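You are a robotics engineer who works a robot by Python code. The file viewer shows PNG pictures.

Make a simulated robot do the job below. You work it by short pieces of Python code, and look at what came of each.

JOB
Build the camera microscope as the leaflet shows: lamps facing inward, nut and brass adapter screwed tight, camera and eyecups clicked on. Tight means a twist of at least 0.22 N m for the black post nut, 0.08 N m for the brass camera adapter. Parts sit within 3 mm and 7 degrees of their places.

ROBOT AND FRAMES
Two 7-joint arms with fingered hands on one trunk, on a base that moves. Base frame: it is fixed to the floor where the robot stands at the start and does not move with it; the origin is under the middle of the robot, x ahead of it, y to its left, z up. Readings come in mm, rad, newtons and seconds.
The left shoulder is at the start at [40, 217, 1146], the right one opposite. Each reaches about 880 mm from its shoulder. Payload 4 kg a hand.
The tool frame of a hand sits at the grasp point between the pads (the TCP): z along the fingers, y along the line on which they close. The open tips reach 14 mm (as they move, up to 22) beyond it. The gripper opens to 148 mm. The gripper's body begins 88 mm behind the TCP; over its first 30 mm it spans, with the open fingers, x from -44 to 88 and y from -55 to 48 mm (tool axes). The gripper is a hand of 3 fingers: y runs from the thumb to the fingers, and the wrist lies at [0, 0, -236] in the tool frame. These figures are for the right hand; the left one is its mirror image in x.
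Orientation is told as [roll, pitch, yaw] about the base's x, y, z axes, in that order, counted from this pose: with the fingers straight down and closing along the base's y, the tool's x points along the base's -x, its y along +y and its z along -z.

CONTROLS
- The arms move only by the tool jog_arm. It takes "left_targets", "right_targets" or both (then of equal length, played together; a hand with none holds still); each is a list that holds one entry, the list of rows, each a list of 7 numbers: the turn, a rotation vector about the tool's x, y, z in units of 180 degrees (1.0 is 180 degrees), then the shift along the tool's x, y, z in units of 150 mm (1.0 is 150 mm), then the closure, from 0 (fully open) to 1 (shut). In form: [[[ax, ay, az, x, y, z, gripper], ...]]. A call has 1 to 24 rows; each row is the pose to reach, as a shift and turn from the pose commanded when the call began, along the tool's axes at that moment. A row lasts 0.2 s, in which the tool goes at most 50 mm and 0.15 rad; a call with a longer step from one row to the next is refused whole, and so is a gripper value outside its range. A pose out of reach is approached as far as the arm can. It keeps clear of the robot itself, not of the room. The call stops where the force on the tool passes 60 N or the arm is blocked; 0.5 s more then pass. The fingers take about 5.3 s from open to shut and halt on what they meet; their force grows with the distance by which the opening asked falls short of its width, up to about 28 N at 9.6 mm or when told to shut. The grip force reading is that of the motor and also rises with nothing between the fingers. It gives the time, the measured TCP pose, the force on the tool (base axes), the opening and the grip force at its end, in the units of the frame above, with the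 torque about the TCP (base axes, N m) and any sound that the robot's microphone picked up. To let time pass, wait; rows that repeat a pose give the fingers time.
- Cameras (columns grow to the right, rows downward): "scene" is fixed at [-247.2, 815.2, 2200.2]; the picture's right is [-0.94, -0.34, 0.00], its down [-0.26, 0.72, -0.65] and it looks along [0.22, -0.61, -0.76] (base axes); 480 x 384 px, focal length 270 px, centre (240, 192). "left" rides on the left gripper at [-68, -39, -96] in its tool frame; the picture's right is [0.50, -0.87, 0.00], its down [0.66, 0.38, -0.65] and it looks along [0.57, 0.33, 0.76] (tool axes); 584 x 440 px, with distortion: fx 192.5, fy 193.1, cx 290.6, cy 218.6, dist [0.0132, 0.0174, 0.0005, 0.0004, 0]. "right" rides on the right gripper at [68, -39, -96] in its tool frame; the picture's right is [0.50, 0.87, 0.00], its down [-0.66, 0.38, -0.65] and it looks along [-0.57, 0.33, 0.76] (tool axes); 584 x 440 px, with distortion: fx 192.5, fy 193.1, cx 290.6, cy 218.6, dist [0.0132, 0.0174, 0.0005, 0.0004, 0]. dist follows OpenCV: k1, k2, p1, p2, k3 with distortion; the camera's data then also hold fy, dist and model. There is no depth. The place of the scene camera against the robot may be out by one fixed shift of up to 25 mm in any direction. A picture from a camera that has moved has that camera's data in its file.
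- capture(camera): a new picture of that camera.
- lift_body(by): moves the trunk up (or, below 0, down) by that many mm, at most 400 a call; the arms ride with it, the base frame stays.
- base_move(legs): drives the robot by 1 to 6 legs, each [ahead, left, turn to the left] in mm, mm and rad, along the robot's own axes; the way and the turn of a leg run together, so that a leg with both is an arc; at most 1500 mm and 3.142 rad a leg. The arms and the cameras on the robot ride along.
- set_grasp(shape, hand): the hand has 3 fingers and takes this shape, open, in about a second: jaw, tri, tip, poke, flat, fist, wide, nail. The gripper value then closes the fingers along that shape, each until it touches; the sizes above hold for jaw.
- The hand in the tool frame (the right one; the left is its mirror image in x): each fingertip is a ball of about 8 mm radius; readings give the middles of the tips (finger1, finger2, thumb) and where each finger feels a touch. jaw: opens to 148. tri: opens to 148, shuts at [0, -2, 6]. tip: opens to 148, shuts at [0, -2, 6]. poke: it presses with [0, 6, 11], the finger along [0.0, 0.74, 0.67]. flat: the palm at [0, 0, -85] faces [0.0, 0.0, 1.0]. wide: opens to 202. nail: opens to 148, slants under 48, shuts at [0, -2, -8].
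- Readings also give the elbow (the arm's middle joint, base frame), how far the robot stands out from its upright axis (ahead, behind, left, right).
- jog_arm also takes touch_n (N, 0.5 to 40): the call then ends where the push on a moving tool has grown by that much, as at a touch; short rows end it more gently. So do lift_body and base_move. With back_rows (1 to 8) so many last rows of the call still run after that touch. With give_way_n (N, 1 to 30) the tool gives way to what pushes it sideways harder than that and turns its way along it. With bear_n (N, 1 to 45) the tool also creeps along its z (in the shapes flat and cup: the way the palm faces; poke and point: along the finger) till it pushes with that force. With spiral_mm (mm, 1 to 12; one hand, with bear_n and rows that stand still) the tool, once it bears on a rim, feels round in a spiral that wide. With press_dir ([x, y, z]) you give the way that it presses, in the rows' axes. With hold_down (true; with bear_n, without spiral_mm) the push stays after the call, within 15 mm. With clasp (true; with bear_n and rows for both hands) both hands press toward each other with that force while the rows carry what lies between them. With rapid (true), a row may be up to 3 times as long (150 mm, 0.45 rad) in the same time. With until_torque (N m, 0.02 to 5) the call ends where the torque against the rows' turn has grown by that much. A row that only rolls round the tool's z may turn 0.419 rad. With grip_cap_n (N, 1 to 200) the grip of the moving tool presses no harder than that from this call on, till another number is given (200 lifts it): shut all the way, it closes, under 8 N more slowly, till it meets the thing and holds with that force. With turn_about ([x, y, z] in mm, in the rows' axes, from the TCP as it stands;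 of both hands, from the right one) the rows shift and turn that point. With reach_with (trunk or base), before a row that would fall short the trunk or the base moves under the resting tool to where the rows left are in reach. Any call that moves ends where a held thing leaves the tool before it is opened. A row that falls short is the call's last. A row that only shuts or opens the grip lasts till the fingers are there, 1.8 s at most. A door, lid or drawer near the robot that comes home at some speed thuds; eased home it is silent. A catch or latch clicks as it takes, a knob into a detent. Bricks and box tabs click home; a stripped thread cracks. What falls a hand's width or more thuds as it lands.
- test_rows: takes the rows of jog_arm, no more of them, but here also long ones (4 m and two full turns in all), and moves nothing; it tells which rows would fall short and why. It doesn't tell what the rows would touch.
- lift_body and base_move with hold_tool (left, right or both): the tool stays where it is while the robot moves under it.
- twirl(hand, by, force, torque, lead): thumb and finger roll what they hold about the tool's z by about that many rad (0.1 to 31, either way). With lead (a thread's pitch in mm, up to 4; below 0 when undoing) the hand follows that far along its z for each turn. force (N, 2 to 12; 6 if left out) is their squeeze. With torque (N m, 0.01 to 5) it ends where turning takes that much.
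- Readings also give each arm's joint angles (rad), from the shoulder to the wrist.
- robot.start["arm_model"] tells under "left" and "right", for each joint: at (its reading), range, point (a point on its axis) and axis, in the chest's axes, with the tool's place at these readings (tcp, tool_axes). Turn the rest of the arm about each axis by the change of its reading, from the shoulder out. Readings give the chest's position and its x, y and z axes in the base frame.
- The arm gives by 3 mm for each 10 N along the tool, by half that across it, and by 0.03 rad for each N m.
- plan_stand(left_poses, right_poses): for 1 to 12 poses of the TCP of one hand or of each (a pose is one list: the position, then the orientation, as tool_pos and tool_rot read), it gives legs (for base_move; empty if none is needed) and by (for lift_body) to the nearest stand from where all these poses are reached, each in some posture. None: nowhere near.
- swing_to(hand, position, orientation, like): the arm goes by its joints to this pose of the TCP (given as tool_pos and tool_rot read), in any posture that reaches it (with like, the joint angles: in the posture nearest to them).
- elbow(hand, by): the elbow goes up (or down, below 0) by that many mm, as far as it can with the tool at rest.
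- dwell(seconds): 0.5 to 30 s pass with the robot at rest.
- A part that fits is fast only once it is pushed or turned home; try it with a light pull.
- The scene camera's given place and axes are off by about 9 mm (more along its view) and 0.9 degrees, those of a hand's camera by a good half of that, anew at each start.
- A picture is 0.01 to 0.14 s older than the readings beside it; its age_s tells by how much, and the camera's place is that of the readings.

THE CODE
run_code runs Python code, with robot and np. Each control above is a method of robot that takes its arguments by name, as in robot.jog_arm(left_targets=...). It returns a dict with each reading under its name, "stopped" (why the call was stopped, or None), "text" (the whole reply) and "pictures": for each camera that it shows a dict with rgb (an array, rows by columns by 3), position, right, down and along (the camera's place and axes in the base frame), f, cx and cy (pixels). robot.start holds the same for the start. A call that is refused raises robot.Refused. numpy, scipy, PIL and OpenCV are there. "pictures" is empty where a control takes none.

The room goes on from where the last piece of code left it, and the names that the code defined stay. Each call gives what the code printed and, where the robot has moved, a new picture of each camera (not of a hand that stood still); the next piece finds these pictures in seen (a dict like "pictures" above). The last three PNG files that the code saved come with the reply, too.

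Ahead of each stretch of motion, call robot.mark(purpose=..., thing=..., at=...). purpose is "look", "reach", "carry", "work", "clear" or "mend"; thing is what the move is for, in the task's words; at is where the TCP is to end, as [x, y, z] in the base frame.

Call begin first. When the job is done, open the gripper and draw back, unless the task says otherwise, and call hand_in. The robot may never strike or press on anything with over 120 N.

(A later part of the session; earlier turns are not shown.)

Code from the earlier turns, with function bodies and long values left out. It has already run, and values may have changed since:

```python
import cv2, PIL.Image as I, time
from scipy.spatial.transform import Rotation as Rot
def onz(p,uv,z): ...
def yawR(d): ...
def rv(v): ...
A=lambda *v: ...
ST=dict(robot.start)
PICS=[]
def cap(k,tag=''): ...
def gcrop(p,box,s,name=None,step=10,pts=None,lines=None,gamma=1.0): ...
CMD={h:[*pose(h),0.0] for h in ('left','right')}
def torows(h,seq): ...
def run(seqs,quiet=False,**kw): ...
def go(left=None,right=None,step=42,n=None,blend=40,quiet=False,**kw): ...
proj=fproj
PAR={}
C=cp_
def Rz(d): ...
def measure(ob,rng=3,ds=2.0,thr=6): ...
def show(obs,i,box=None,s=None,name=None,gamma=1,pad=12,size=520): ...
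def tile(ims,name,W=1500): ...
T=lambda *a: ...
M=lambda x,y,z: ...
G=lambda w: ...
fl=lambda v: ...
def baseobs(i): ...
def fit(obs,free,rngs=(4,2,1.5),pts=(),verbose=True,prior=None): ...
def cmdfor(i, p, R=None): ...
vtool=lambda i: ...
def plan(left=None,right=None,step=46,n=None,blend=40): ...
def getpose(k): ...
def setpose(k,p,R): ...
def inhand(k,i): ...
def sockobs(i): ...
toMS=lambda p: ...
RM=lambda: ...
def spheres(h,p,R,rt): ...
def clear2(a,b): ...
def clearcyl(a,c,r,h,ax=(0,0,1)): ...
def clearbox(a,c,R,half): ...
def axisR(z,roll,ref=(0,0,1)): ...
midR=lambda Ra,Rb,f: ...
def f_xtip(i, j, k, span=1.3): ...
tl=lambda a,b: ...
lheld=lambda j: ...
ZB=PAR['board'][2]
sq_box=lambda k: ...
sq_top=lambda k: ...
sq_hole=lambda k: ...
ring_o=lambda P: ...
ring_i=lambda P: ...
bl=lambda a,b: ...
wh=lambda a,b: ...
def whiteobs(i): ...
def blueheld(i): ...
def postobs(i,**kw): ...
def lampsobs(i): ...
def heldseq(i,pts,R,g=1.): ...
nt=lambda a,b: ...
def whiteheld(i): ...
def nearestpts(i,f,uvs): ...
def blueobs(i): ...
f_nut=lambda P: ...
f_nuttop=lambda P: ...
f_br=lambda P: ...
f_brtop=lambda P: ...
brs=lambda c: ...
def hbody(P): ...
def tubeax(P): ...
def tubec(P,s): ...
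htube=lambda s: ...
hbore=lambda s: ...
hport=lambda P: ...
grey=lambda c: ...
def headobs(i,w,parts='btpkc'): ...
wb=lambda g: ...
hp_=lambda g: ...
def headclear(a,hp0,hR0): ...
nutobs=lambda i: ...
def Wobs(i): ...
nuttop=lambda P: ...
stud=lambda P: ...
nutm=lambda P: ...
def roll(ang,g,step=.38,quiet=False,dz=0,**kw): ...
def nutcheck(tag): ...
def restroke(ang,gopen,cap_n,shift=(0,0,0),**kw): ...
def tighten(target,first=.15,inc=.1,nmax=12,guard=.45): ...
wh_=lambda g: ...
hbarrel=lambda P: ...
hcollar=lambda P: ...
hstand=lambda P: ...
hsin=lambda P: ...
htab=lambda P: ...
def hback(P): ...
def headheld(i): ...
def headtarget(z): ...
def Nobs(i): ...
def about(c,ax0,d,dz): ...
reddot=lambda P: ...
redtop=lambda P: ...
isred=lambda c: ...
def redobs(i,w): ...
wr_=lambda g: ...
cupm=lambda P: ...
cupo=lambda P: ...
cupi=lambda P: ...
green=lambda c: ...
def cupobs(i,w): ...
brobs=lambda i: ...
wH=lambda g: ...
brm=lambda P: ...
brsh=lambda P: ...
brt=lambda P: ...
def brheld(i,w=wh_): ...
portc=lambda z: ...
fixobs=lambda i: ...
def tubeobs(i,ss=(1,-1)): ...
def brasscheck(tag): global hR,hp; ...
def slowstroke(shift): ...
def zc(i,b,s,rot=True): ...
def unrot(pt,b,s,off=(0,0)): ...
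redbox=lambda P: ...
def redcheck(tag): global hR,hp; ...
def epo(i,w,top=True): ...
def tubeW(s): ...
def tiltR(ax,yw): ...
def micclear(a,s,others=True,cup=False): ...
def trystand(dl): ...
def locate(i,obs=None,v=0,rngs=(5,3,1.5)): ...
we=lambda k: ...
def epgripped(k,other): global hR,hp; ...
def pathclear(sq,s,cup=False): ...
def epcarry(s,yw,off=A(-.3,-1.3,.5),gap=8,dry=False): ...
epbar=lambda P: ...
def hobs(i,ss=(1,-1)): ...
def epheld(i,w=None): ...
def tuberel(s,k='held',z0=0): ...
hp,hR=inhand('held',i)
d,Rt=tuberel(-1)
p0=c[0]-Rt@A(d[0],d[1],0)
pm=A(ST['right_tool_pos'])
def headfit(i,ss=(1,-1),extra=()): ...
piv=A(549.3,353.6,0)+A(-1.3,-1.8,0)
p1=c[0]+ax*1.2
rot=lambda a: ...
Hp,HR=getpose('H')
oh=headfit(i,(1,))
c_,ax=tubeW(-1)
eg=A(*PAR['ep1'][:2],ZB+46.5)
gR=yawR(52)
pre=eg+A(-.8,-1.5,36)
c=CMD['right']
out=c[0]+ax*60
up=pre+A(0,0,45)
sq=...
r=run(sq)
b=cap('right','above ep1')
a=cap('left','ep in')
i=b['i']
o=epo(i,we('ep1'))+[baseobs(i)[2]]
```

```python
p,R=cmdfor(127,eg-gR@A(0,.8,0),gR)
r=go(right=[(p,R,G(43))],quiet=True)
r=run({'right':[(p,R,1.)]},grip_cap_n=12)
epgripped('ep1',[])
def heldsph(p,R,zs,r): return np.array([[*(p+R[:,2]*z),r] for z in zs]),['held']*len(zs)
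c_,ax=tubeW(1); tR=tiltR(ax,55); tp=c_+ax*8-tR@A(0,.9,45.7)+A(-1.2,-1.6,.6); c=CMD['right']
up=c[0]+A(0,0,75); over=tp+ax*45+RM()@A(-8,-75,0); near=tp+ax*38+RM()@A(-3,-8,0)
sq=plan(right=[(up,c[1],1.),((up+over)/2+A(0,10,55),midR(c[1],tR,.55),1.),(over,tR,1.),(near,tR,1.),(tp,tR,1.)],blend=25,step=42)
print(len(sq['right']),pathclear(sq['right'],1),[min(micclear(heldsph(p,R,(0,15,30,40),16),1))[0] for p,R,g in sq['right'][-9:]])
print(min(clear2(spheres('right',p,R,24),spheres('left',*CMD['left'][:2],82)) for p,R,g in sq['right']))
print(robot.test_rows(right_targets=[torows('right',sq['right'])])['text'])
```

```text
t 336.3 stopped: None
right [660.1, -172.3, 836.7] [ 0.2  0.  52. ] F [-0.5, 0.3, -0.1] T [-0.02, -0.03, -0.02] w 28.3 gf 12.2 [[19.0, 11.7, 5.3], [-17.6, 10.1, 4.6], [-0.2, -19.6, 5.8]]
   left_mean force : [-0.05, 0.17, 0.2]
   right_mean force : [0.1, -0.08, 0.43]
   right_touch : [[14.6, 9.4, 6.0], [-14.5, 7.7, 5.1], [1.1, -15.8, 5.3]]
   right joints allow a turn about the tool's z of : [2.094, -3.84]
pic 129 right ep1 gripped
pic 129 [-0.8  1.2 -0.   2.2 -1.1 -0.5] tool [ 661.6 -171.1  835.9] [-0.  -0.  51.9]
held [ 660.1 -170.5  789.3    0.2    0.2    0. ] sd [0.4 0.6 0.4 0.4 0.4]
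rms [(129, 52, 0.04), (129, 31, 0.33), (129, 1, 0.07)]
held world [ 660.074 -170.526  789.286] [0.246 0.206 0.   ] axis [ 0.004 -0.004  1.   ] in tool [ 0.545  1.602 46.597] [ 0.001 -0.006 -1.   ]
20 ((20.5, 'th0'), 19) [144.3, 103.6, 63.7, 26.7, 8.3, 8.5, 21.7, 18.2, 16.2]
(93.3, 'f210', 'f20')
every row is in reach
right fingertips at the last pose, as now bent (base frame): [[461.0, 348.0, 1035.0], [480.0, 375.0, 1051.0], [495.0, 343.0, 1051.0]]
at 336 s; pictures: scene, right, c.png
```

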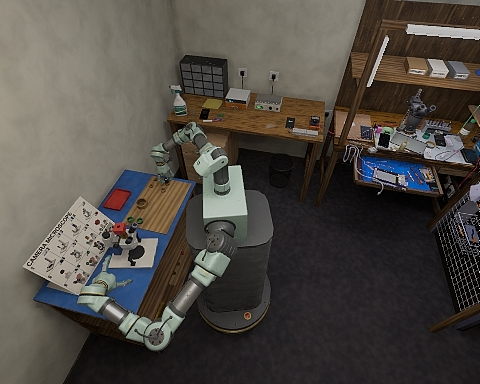

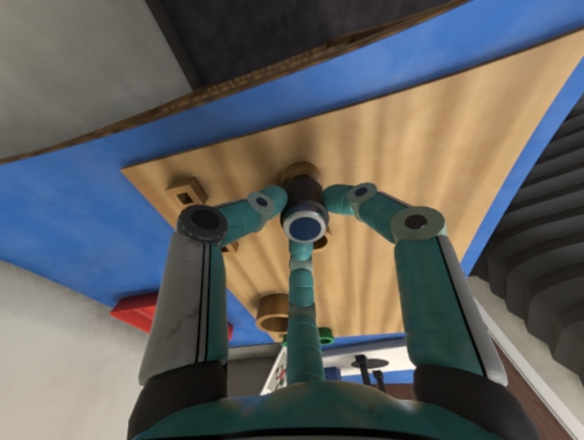

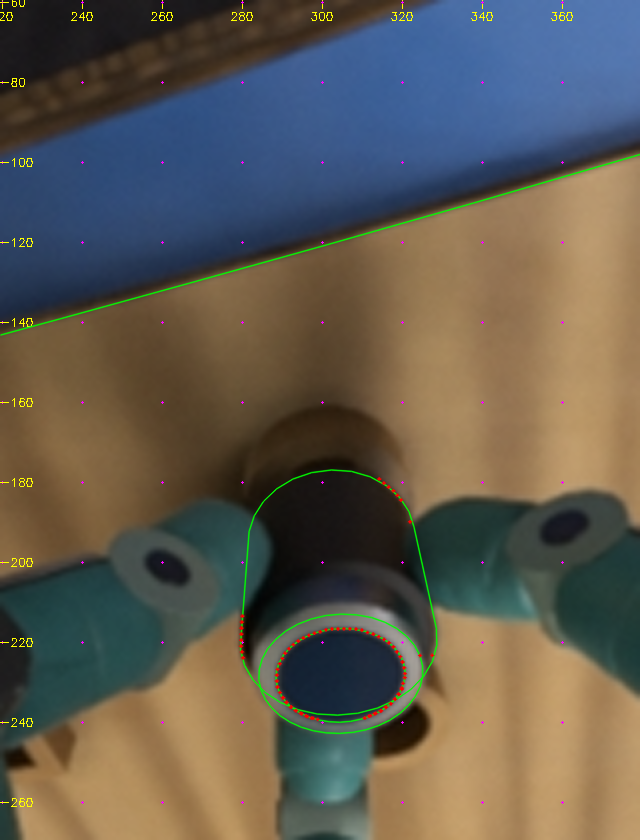

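```python
robot.mark(purpose='carry',thing='second eyepiece',at=fl(tp-ax*30)); r=run(sq)
a=cap('left','ep2 over tube'); b=cap('right','ep2 over tube'); i=b['i']; j=a['i']
def epin(s): return lambda g:wH(lambda P:(g(P)-A(0,0,21.5))@rv([0,-np.radians(P['tube'][3]),0]).T+tubec(P,s))
ob=baseobs(i)[:2]+sockobs(i); locate(i,ob,1)
p,R=vtool(i); setpose('held',p+R@hp,R@hR); o=epheld(i); fit(o,{'held':[1,1,1,1,1,0]},rngs=(3,2,1.5)); inhand('held',i); tuberel(1)
oh=hobs(i,(1,))+epheld(i,epin(-1))[:2]
for x in oh: measure(x,3)
tile([show(o+oh,i,(230,60,380,260),5),gcrop(b,(230,60,380,260),5)],'c.png',1900); _=gcrop(a,(200,180,310,290),8,'d.png')
```

```text
t 341.7 stopped: None
right [477.2, 353.7, 1050.5] [-17.6 -25.1  59.1] F [1.0, 1.2, -0.8] T [0.0, -0.03, -0.02] w 27.5 gf 12.6 [[19.4, 10.5, 5.2], [-18.3, 10.2, 5.8], [-0.2, -19.6, 5.8]]
   right_touch : [[14.7, 7.8, 6.0], [-12.7, 7.3, 6.1], [0.9, -15.1, 6.0]]
   right joints allow a turn about the tool's z of : [0.873, -6.109]
pic 130 left ep2 over tube
pic 131 right ep2 over tube
pic131 [-1.4  1.2  0.  -0.8  0.7 -1.6] sd [0.6 0.6 0.4 1.7 1.5 1.4]
rms [(131, 96, 0.26), (131, 79, 0.14), (131, 23, 0.14), (131, 15, 0.2)]
pic 131 [-1.4  1.2  0.  -0.8  0.7 -1.6] tool [ 478.6  355.9 1050.6] [-17.6 -25.2  59.2]
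held [ 499.1  364.5 1009.4   -1.     0.1    0. ] sd [0.2 0.2 0.3 0.2 0.2]
rms [(131, 37, 0.08), (131, 83, 0.13), (131, 34, 0.13)]
held world [ 499.088  364.545 1009.419] [ 10.134 -28.213   0.537] axis [-0.464 -0.18   0.867] in tool [ 1.314  1.137 46.797] [-0.014  0.003 -1.   ]
rel tube (back,left,up) [-1.28 -1.13  6.99] axis err deg [0.47 0.41]
at 342 s; pictures: scene, right, c.png, d.png
```

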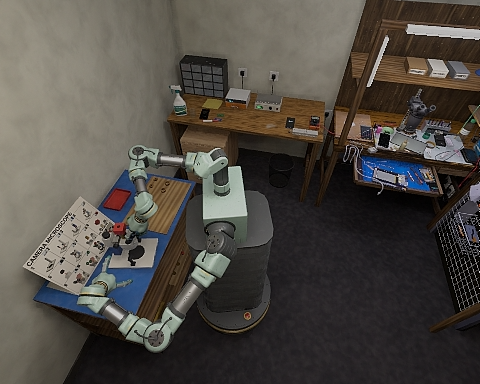

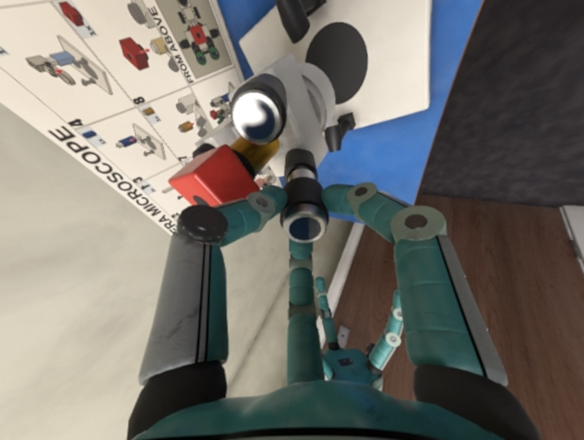

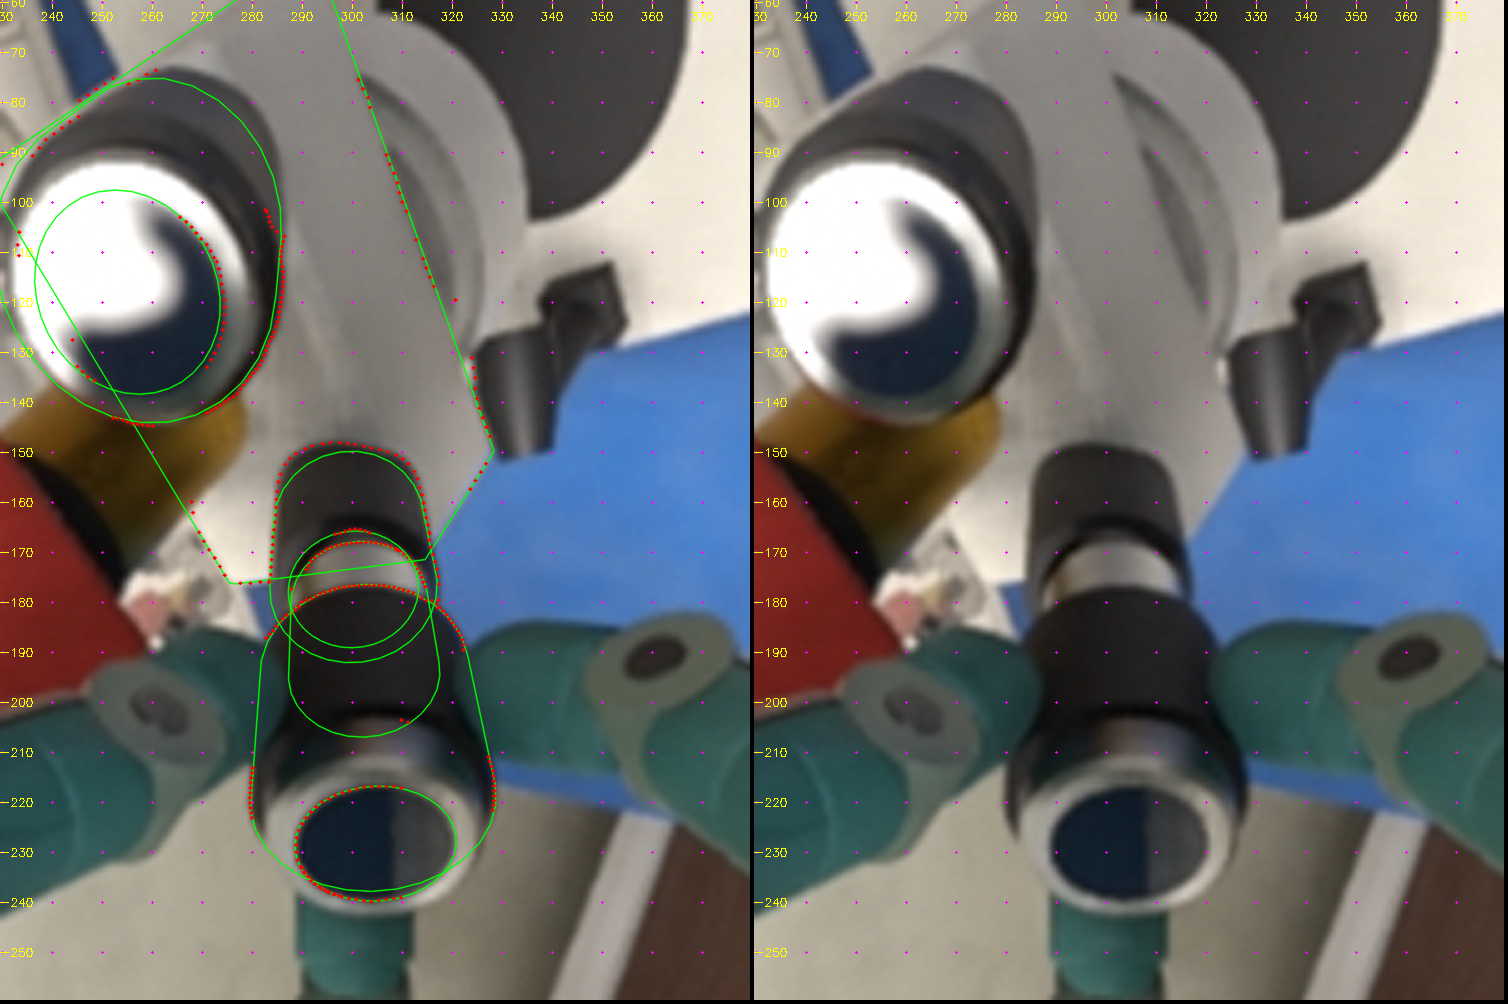

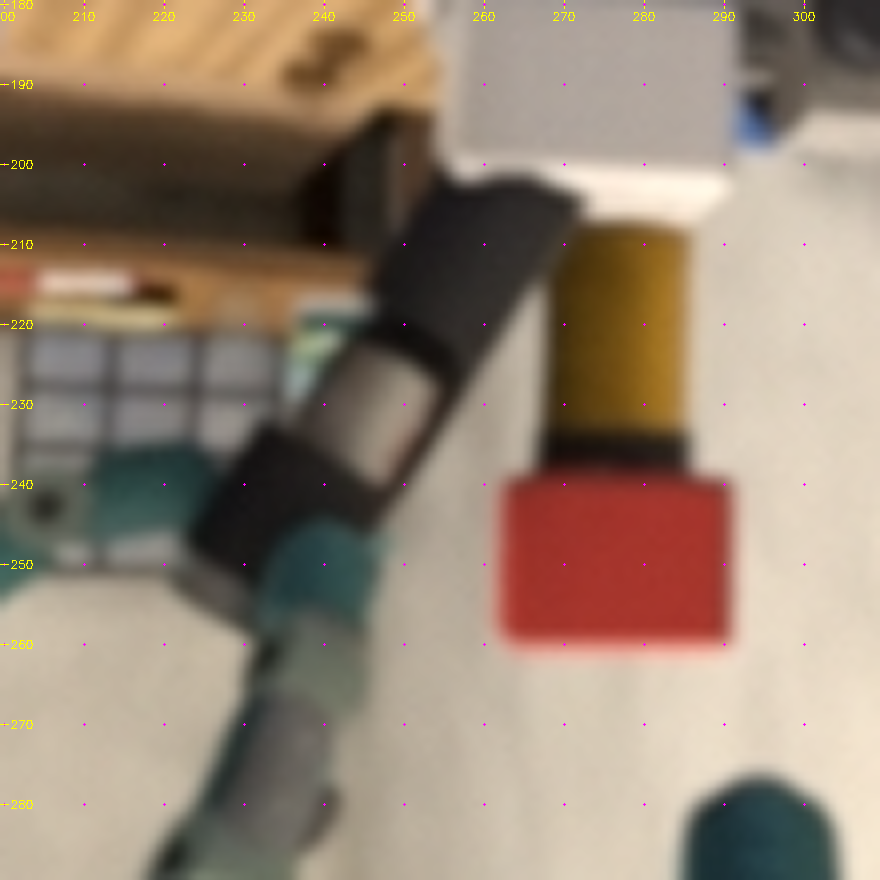

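```python
oh=hobs(i,(1,))+epheld(i,epin(-1))[:2]; oh[2]['keep']=lambda u,v:v<170 and np.hypot((u-301.5)/14,(v-179.5)/12)>1.08; oh[1]['keep']=lambda u,v:v>157; oh[3]['w']=oh[4]['w']=.3; oh[0]['keep']=lambda u,v:u>275
H0=PAR['H'].copy(); fit(oh+ob,{'H':[1,1,.5,.4,.4,1.],'pic%d'%i:[1.5,1.5,1.5,2,2,2]},rngs=(2,1.2,1)); print(H0)
fit(o,{'held':[1,1,1,.5,.5,0]},rngs=(2,1.5),verbose=0); hp,hR=inhand('held',i); d,Rt=tuberel(1)
print([toMS(tubeW(s)[0]) for s in (1,-1)])
show(o+oh,i,(250,110,370,250),7,'c.png')
```

```text
H [550.1 352.3 875.5  -0.4  -0.2  -0.4] sd [0.5 0.6 0.4 0.2 0.2 0.2]
pic131 [-1.4  1.2  0.  -0.8  0.8 -1.5] sd [0.6 0.5 0.4 1.6 1.5 1.4]
rms [(131, 30, 0.36), (131, 27, 0.14), (131, 7, 0.13), (131, 29, 0.18), (131, 51, 0.24), (131, 95, 0.26), (131, 79, 0.13), (131, 23, 0.14), (131, 15, 0.2)]
[549.905 352.928 875.553  -0.155  -0.108  -0.148]
held world [ 499.123  364.527 1009.41 ] [ 10.089 -28.188   0.542] axis [-0.463 -0.18   0.868] in tool [ 1.332  1.135 46.819] [-0.015  0.003 -1.   ]
rel tube (back,left,up) [-1.02 -1.23  7.1 ] axis err deg [0.63 0.11]
[array([-47.734,  32.503, 202.882]), array([-48.381, -29.779, 202.94 ])]
at 342 s; pictures: c.png
```

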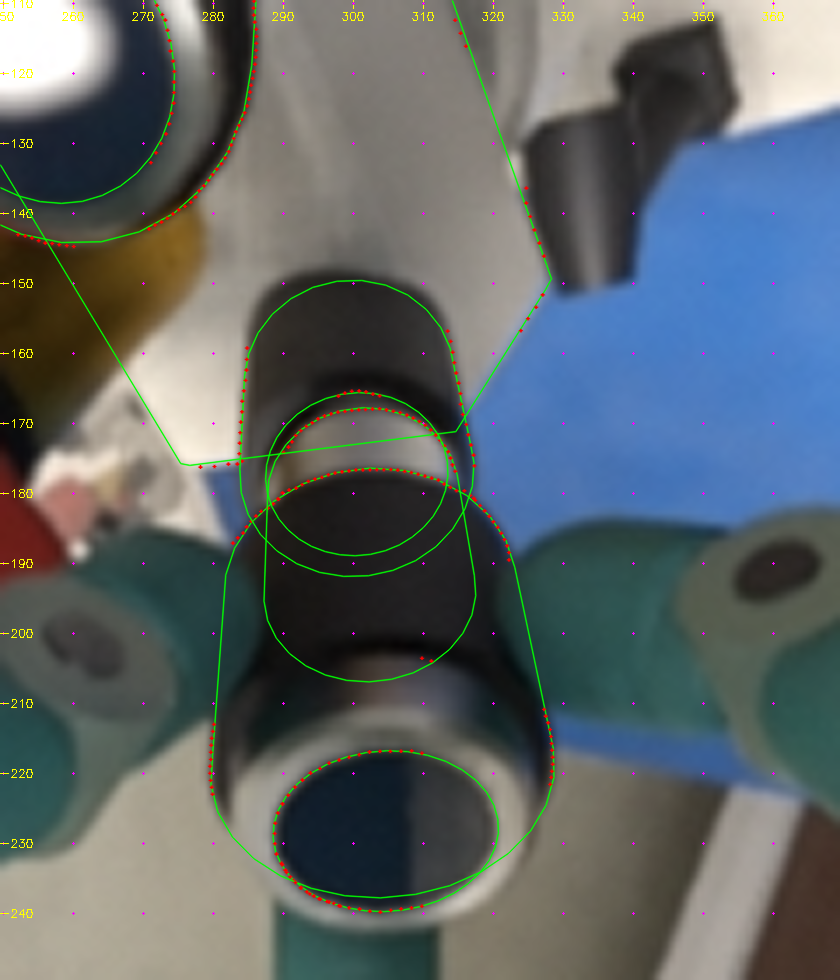

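```python
c=CMD['right']; c_,ax=tubeW(1); p0=c[0]-Rt@A(d[0]+.1,d[1],0); pm=A(ST['right_tool_pos'])
r=run({'right':[(p0-ax*z,c[1],1.) for z in (2.5,5,7,9,12,16,20,24,27,29,30.3,31.5)]},touch_n=4)
print('went',(A(ST['right_tool_pos'])-pm)@Rt)
a=cap('left','ep2 in tube'); b=cap('right','ep2 in tube')
tile([gcrop(b,(220,80,400,260),5),gcrop(a,(200,180,310,290),8)],'c.png',1900)
```

```text
t 344.4 stopped: None
right [491.2, 361.4, 1025.8] [-17.6 -25.2  59.1] F [-1.1, -0.1, 0.9] T [0.01, 0.0, -0.03] w 27.5 gf 11.9 [[19.4, 10.5, 5.2], [-18.3, 10.2, 5.8], [-0.2, -19.6, 5.8]]
   right_touch : [[15.0, 7.6, 4.9], [-12.7, 7.3, 5.0], [0.8, -14.6, 6.4]]
   right joints allow a turn about the tool's z of : [0.873, -6.109]
went [  1.119   2.08  -29.322]
pic 132 left ep2 in tube
pic 133 right ep2 in tube
at 344 s; pictures: scene, right, c.png
```

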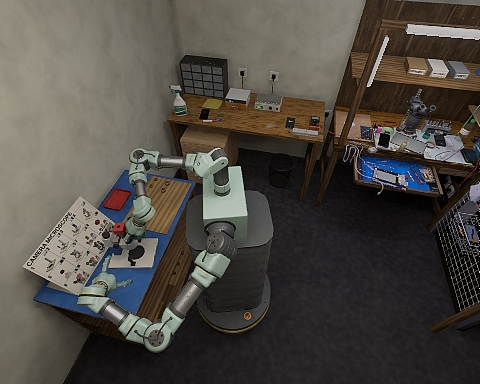

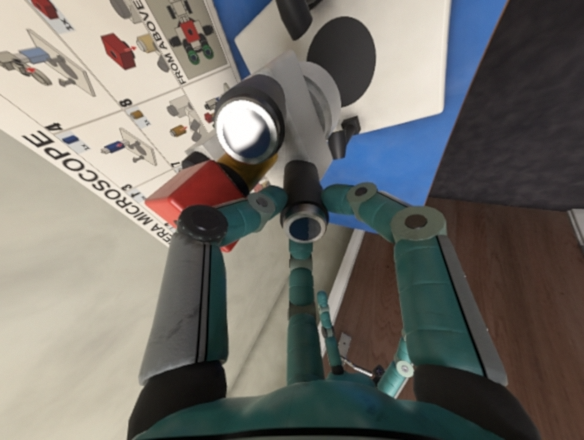

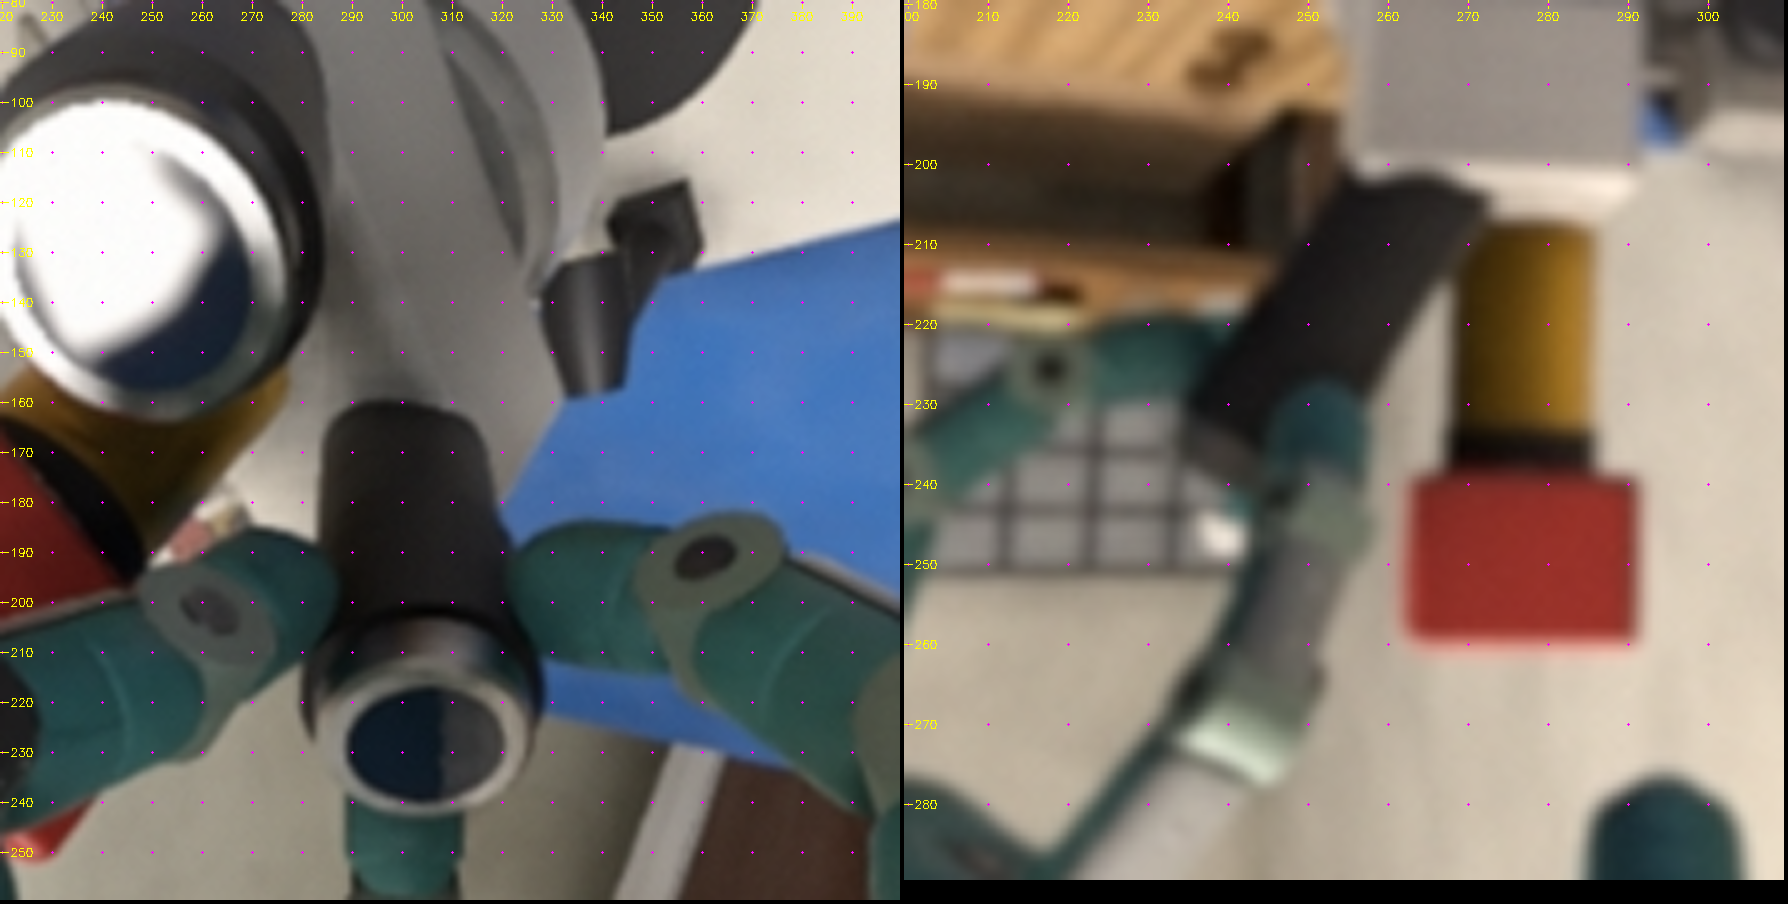

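```python
ims=[]
for i in range(len(PICS)):
  if PICS[i]['cam']=='scene': continue
  for k in ('cup1','cup2'):
    P_=A(*PAR[k][:2],ZB+10); c=proj(C(i),A([P_]))[0]; v=P_-A(C(i)['position']); d=np.linalg.norm(v)
    if 10<c[0]<574 and 10<c[1]<430 and v@A(C(i)['along'])>0 and d<345:
        hw=int(192*25/(v@A(C(i)['along'])))+6
        px=PICS[i]['rgb'][int(c[1])-4:int(c[1])+5,int(c[0])-4:int(c[0])+5].reshape(-1,3).astype(float)
        if sum(green(x) for x in px)<8: continue
        im=gcrop(PICS[i],(c[0]-hw,c[1]-hw,c[0]+hw,c[1]+hw),max(1,int(round(300/2/hw))),step=20,gamma=.7); cv2.putText(im,str(i)+k,(30,50),0,.7,(255,255,255),2); ims.append(im)
tile(ims[:24],'c.png',1900)
print(onz(C(114),(426,96),ZB-6),onz(C(122),(225,40),ZB-6),T((122,(43,144)),(97,(270,368))),T((124,(15,153)),(101,(226,380))))
```

```text
[742.835 238.151 782.757] [741.382 242.587 782.757] (array([ 889.014,  259.906, 1046.682]), [1.4, 1.4]) (array([ 876.413,  258.295, 1048.19 ]), [2.6, 2.6])
at 344 s; pictures: c.png
```

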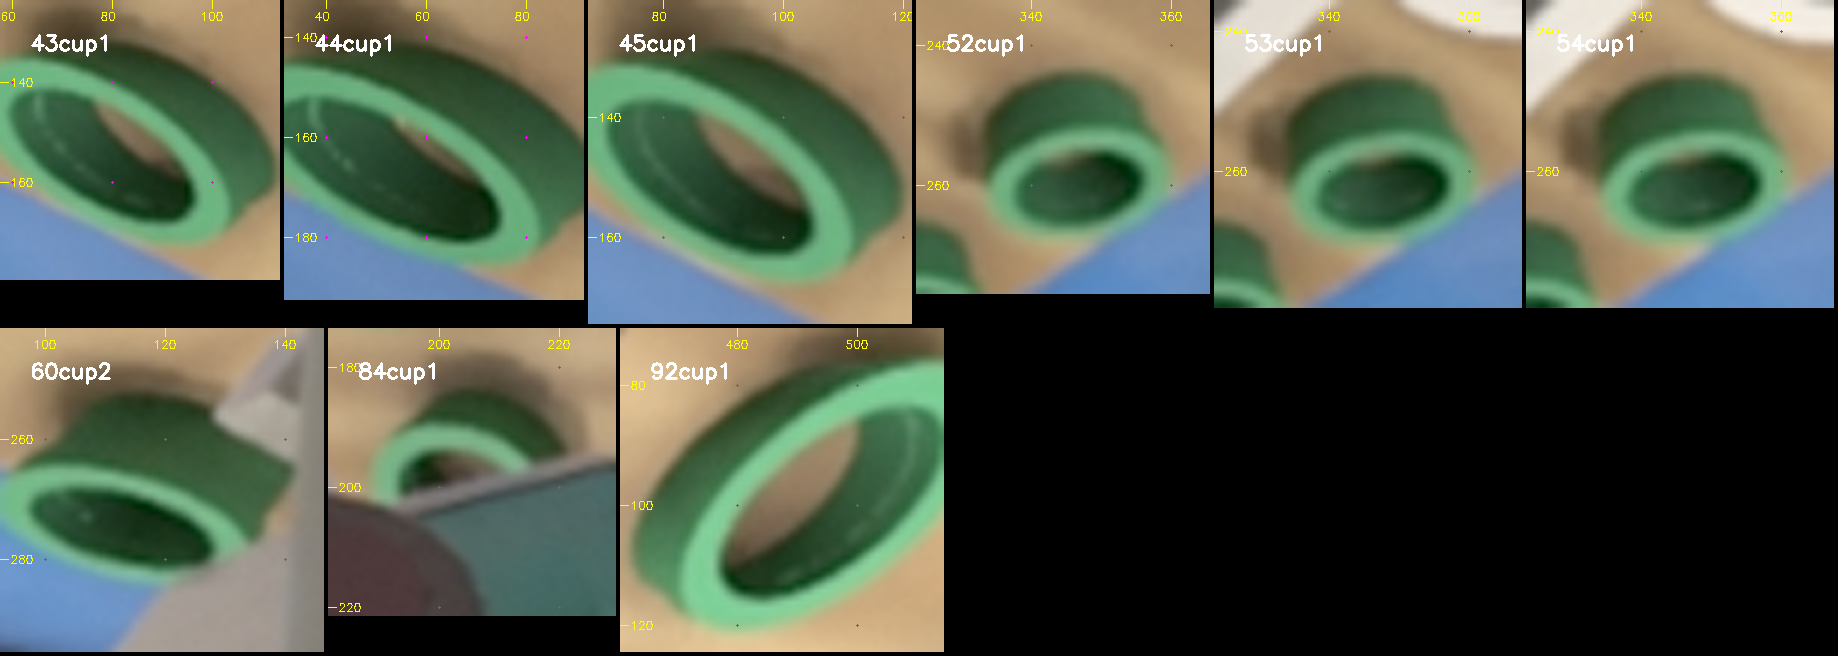

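```python
for s in (-1,1):
    c_,ax=tubeW(s); print(s,[(yw,min(micclear(spheres('right',c_+ax*44.7,tiltR(ax,yw),30),s,cup=s==1))) for yw in (40,45,50,55,60,65)])
c_,ax=tubeW(1); c=CMD['right']; print(micclear(spheres('right',c_+ax*25,c[1],28),1)); robot.mark(purpose='clear',thing='second eyepiece',at=fl(c[0]+ax*45))
cg=A(*PAR['cup1'][:2],ZB+15.3); gR=yawR(48); pre=cg+A(-.8,-1.5,30)
out=c[0]+ax*58; over=out+RM()@A(0,-95,0); up=pre+A(0,0,60)
CMD['right'][2]=G(39)
sq=plan(right=[(out,c[1],G(40)),(over,c[1],G(43)),(up,gR,G(52)),(pre,gR,G(52))],blend=25,step=42)
print([min(micclear(spheres('right',p,R,28),1)+micclear(spheres('right',p,R,28),-1))[0] for p,R,g in sq['right'][:12]],[min(headclear(spheres('right',p,R,30),*getpose('H')))[0] for p,R,g in sq['right'][4:]])
print([clearbox(spheres('right',p,R,32),M(45,0,100),RM(),(65,45,100))[0] for p,R,g in sq['right'][4:]])
print(robot.test_rows(right_targets=[torows('right',sq['right'])])['text'])
```

```text
-1 [(40, (14.0, 'f25')), (45, (16.2, 'f22')), (50, (13.5, 'f22')), (55, (11.0, 'f22')), (60, (8.8, 'f22')), (65, (7.0, 'f22'))]
1 [(40, (2.4, 'th3')), (45, (4.5, 'th3')), (50, (6.8, 'th3')), (55, (9.5, 'th3')), (60, (12.3, 'th3')), (65, (14.1, 'th0'))]
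[(8.8, 'th0'), (15.5, 'th0'), (11.2, 'th5')]
[3.5, 5.6, 24.3, 29.0, 28.4, 12.7, 12.9, 28.4, 49.6, 73.0, 100.9, 121.8] [66.5, 48.9, 30.2, 33.9, 49.9, 65.5, 86.6, 109.4, 116.9, 118.9, 118.9]
[83.6, 65.5, 40.8, 34.1, 44.1, 62.3, 86.1, 106.2, 110.0, 110.0, 110.0]
every row is in reach
right fingertips at the last pose, as now bent (base frame): [[631.0, 154.0, 828.0], [656.0, 181.0, 827.0], [667.0, 147.0, 827.0]]
at 344 s; pictures: scene
```

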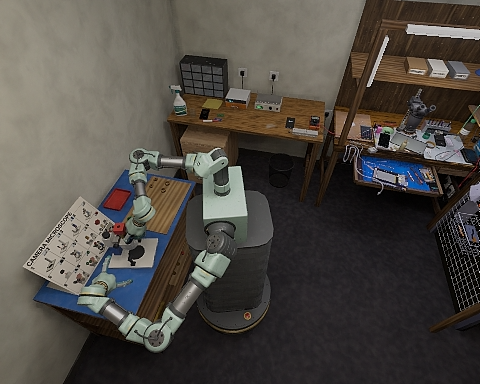

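```python
r=run({'right':[(c[0],c[1],G(39))]},quiet=True); print(r['right_grip_width'],r.get('right_touch'))
robot.mark(purpose='reach',thing='first green eyecup',at=fl(cg))
over=out+RM()@A(5,-130,0)
sq=plan(right=[(out,c[1],G(40)),(over,midR(c[1],gR,.15),G(43)),(up,gR,G(52)),(pre,gR,G(52))],blend=25,step=42)
cl=[min(micclear(spheres('right',p,R,28),1)+micclear(spheres('right',p,R,28),-1))[0] for p,R,g in sq['right']]; print(cl); assert min(cl[2:])>15
r=run(sq)
b=cap('right','above cup1'); a=cap('left','eps in'); i=b['i']
o=fixobs(i); locate(i,o,1)
print('cup in tool',vtool(i)[1].T@(cg-vtool(i)[0]))
tile([show(o,i,(190,130,370,270),5),gcrop(a,(220,170,320,280),7)],'c.png',1800)
```

```text
38.0 None
[3.5, 6.1, 24.8, 27.9, 26.7, 30.5, 33.3, 41.7, 58.7, 77.9, 103.4, 121.8, 126.2, 127.5, 128.3]
t 349.2 stopped: None
right [652.3, 159.8, 833.7] [-0.1 -0.2 48.2] F [0.0, -0.8, -0.2] T [0.02, -0.02, 0.04] w 51.5 gf 0.1 [[30.3, 16.4, 6.2], [-31.2, 17.1, 6.2], [-0.4, -34.3, 6.3]]
   right joints allow a turn about the tool's z of : [1.92, -4.538]
pic 134 right above cup1
pic 135 left eps in
pic134 [-0.3  0.8 -0.6  0.7 -1.5 -0.6] sd [0.3 0.2 0.2 1.3 1.6 0.5]
rms [(134, 146, 0.13), (134, 106, 0.18), (134, 37, 0.1), (134, 50, 0.23), (134, 34, 0.17), (134, 4, 0.13), (134, 21, 0.18)]
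pic 134 [-0.3  0.8 -0.6  0.7 -1.5 -0.6] tool [652.8 162.1 833.8] [-0.1  0.  48.2]
cup in tool [-0.064  0.431 29.728]
at 349 s; pictures: scene, right, c.png
```

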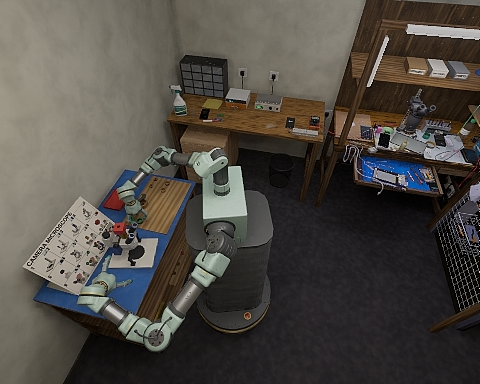

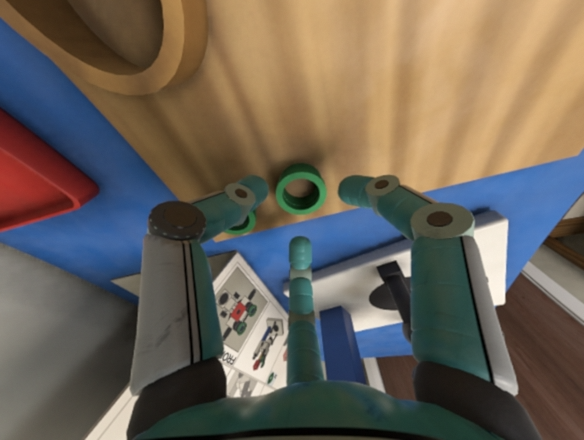

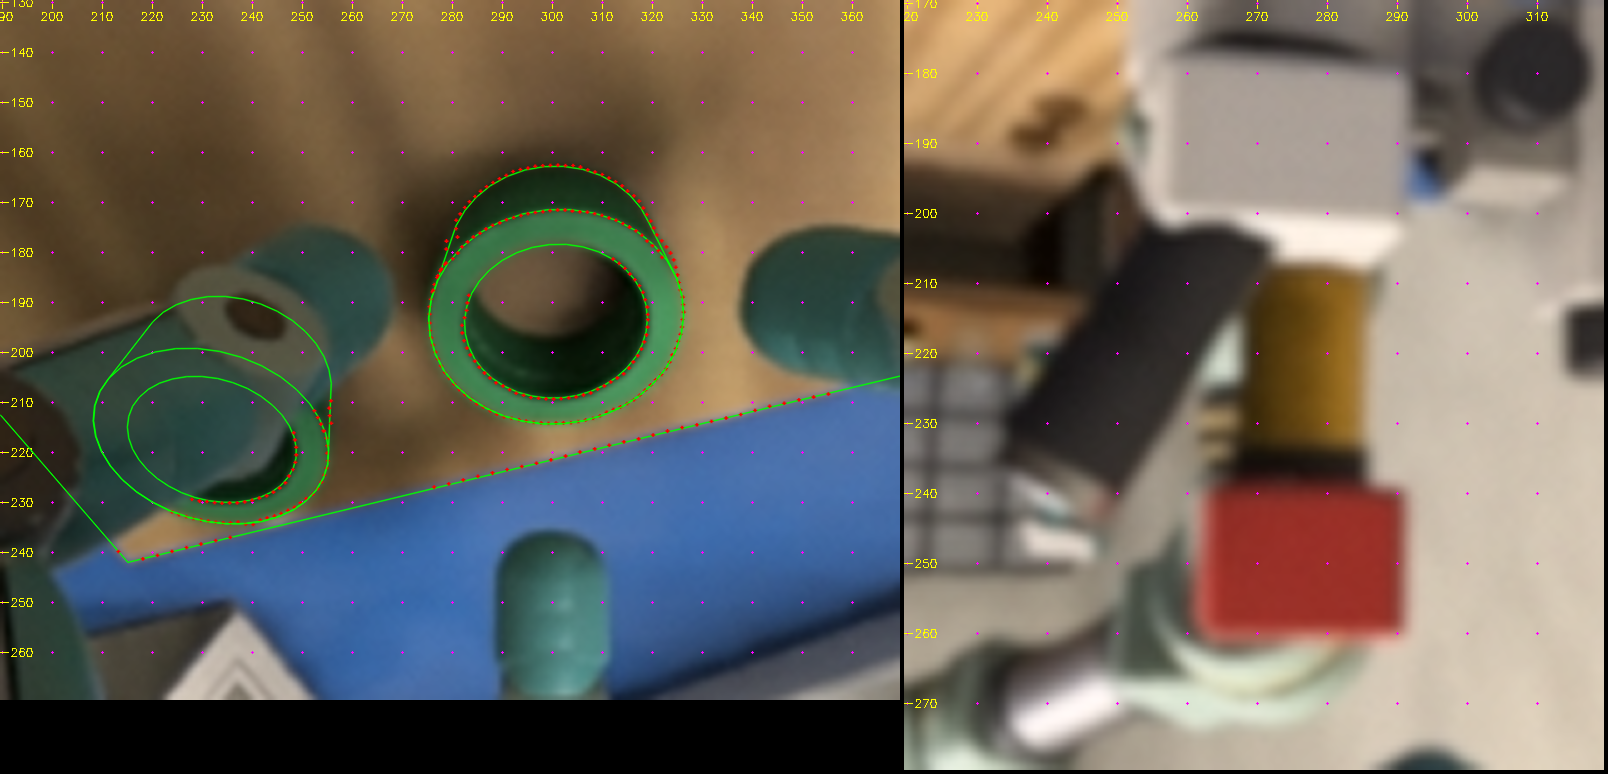

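```python
p,R=cmdfor(134,cg+A(0,0,.7)-gR@A(0,.7,0),gR); c=CMD['right']
r=run({'right':[(p+A(0,0,z),R,G(50)) for z in (22,10,3,0)]},quiet=True); print(r['right_tool_pos'],r['right_ft_force'],r.get('right_touch'))
r=run({'right':[(p,R,1.)]},grip_cap_n=10)
def cupgripped(k):
    global hp,hR
    b=cap('right',k+' gripped'); i=b['i']
    o1=locate(i,baseobs(i)+sockobs(i))
    setpose('held',A(*PAR[k][:2],ZB),np.eye(3)); o=cupobs(i,wh_); fit(o,{'held':[2,2,2,3,3,0]},rngs=(4,3,2,1.5)); hp,hR=inhand('held',i)
    tile([show(o+o1,i,(240,150,360,260),6),gcrop(b,(240,150,360,260),6)],'c.png')
cupgripped('cup1')
```

```text
[651.5, 160.3, 805.2] [-0.3, -0.1, -0.4] None
t 352.7 stopped: None
right [652.6, 160.7, 803.9] [-0.1  0.1 47.7] F [0.9, -0.2, 0.0] T [0.0, 0.04, -0.04] w 34.5 gf 10.1 [[20.0, 11.1, 4.9], [-19.9, 11.9, 5.3], [-0.4, -22.7, 5.3]]
   left_mean force : [0.03, -0.04, 0.0]
   right_mean force : [0.09, 0.01, -0.06]
   right_touch : [[15.5, 9.0, 4.2], [-16.4, 9.0, 4.0], [0.0, -18.5, 2.8]]
   right joints allow a turn about the tool's z of : [1.92, -4.538]
pic 136 right cup1 gripped
pic 136 [-1.4  1.1 -1.6  2.3  2.8  1. ] tool [653.  161.4 805. ] [ 0.   0.3 47.7]
held [653.1 161.2 793.2  -0.1  -0.5   0. ] sd [0.1 0.3 0.3 0.3 0.4]
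rms [(136, 65, 0.22), (136, 50, 0.09), (136, 64, 0.18)]
held world [653.063 161.232 793.25 ] [-0.135 -0.507  0.001] axis [-0.009  0.002  1.   ] in tool [ 0.02  -0.162 11.743] [ 0.009  0.008 -1.   ]
at 353 s; pictures: scene, right, c.png
```

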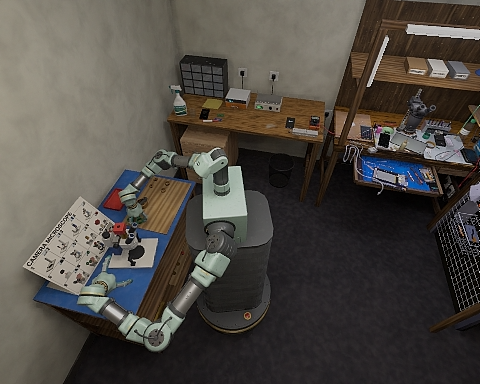

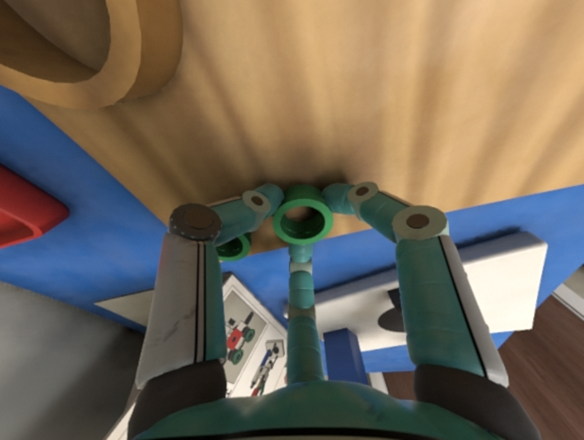

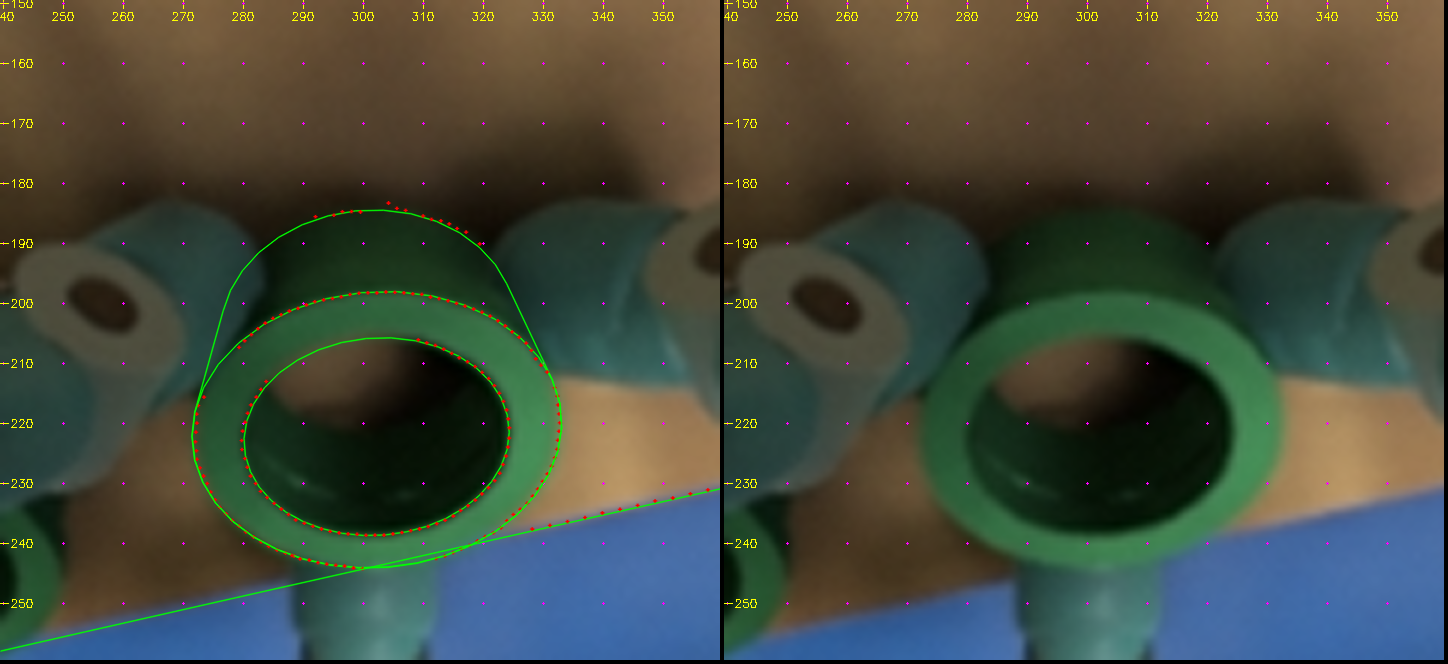

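```python
c_,ax=tubeW(-1); tR=tiltR(ax,46); tp=c_+ax*(36.6+7)-tR@hp+A(-1.3,-1.6,.6); c=CMD['right']
up=c[0]+A(0,0,70); near=tp+ax*28+RM()@A(-3,-22,0)
sq=plan(right=[(up,c[1],1.),((up+near)/2+A(0,-10,45),midR(c[1],tR,.65),1.),(near,tR,1.),(tp,tR,1.)],blend=25,step=42)
cl=[min(micclear(spheres('right',p,R,23),1)+micclear(spheres('right',p,R,23),-1))[0] for p,R,g in sq['right']]; print(cl)
print([clearcyl(spheres('right',p,R,23),A(*PAR['cup2'][:2],ZB),20,19)[0] for p,R,g in sq['right'][:3]])
robot.mark(purpose='carry',thing='first green eyecup',at=fl(tp-ax*14)); r=run(sq)
def cupcheck(s,tag):
    global hp,hR,d,Rt,i,j,o,oh,ob
    a=cap('left',tag); b=cap('right',tag); i=b['i']; j=a['i']
    ob=baseobs(i)[:2]+sockobs(i); locate(i,ob,0)
    p,R=vtool(i); setpose('held',p+R@hp,R@hR); o=cupobs(i,wh_); fit(o,{'held':[1,1,1,1.5,1.5,1.5]},rngs=(3,2,1.5),verbose=0); hp,hR=inhand('held',i); d,Rt=tuberel(s)
    oh=hobs(i,())+epheld(i,epin(-1))[:2]+epheld(i,epin(1))[:2]
    for x in oh: measure(x,2)
    tile([show(o+oh,i,(240,110,380,270),5),gcrop(b,(240,110,380,270),5,gamma=.8),gcrop(a,(205,200,275,280),7)],'c.png',1950)
cupcheck(-1,'cup over ep'); I.open('c.png').save('d.png')
```

```text
[129.1, 128.8, 125.4, 111.0, 94.6, 77.8, 64.8, 48.1, 26.9, 20.2, 23.1, 11.4, 5.7]
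[24.2, 30.3, 53.4]
t 356.5 stopped: None
right [496.7, 297.3, 1051.6] [-13.9 -27.4  49.6] F [-0.3, 0.0, 0.2] T [-0.05, 0.01, -0.02] w 34.4 gf 10.2 [[20.0, 11.1, 4.9], [-21.0, 10.4, 4.6], [-0.4, -22.7, 5.3]]
   right_touch : [[14.7, 8.8, 3.6], [-16.4, 8.5, 3.6], [0.4, -17.8, 2.6]]
   right joints allow a turn about the tool's z of : [0.698, -6.283]
pic 137 left cup over ep
pic 138 right cup over ep
pic 138 [ 0.6 -0.3  1.2 -0.3  0.6 -0.4] tool [ 498.6  298.9 1051.2] [-13.8 -27.4  49.6]
held world [ 504.151  300.639 1041.368] [ 12.868 -28.09   -4.42 ] axis [-0.475 -0.187  0.86 ] in tool [ 0.146 -0.355 11.393] [ 0.003  0.002 -1.   ]
rel tube (back,left,up) [-1.02 -0.26 44.09] axis err deg [-0.25 -0.04]
at 357 s; pictures: scene, right, c.png, d.png
```

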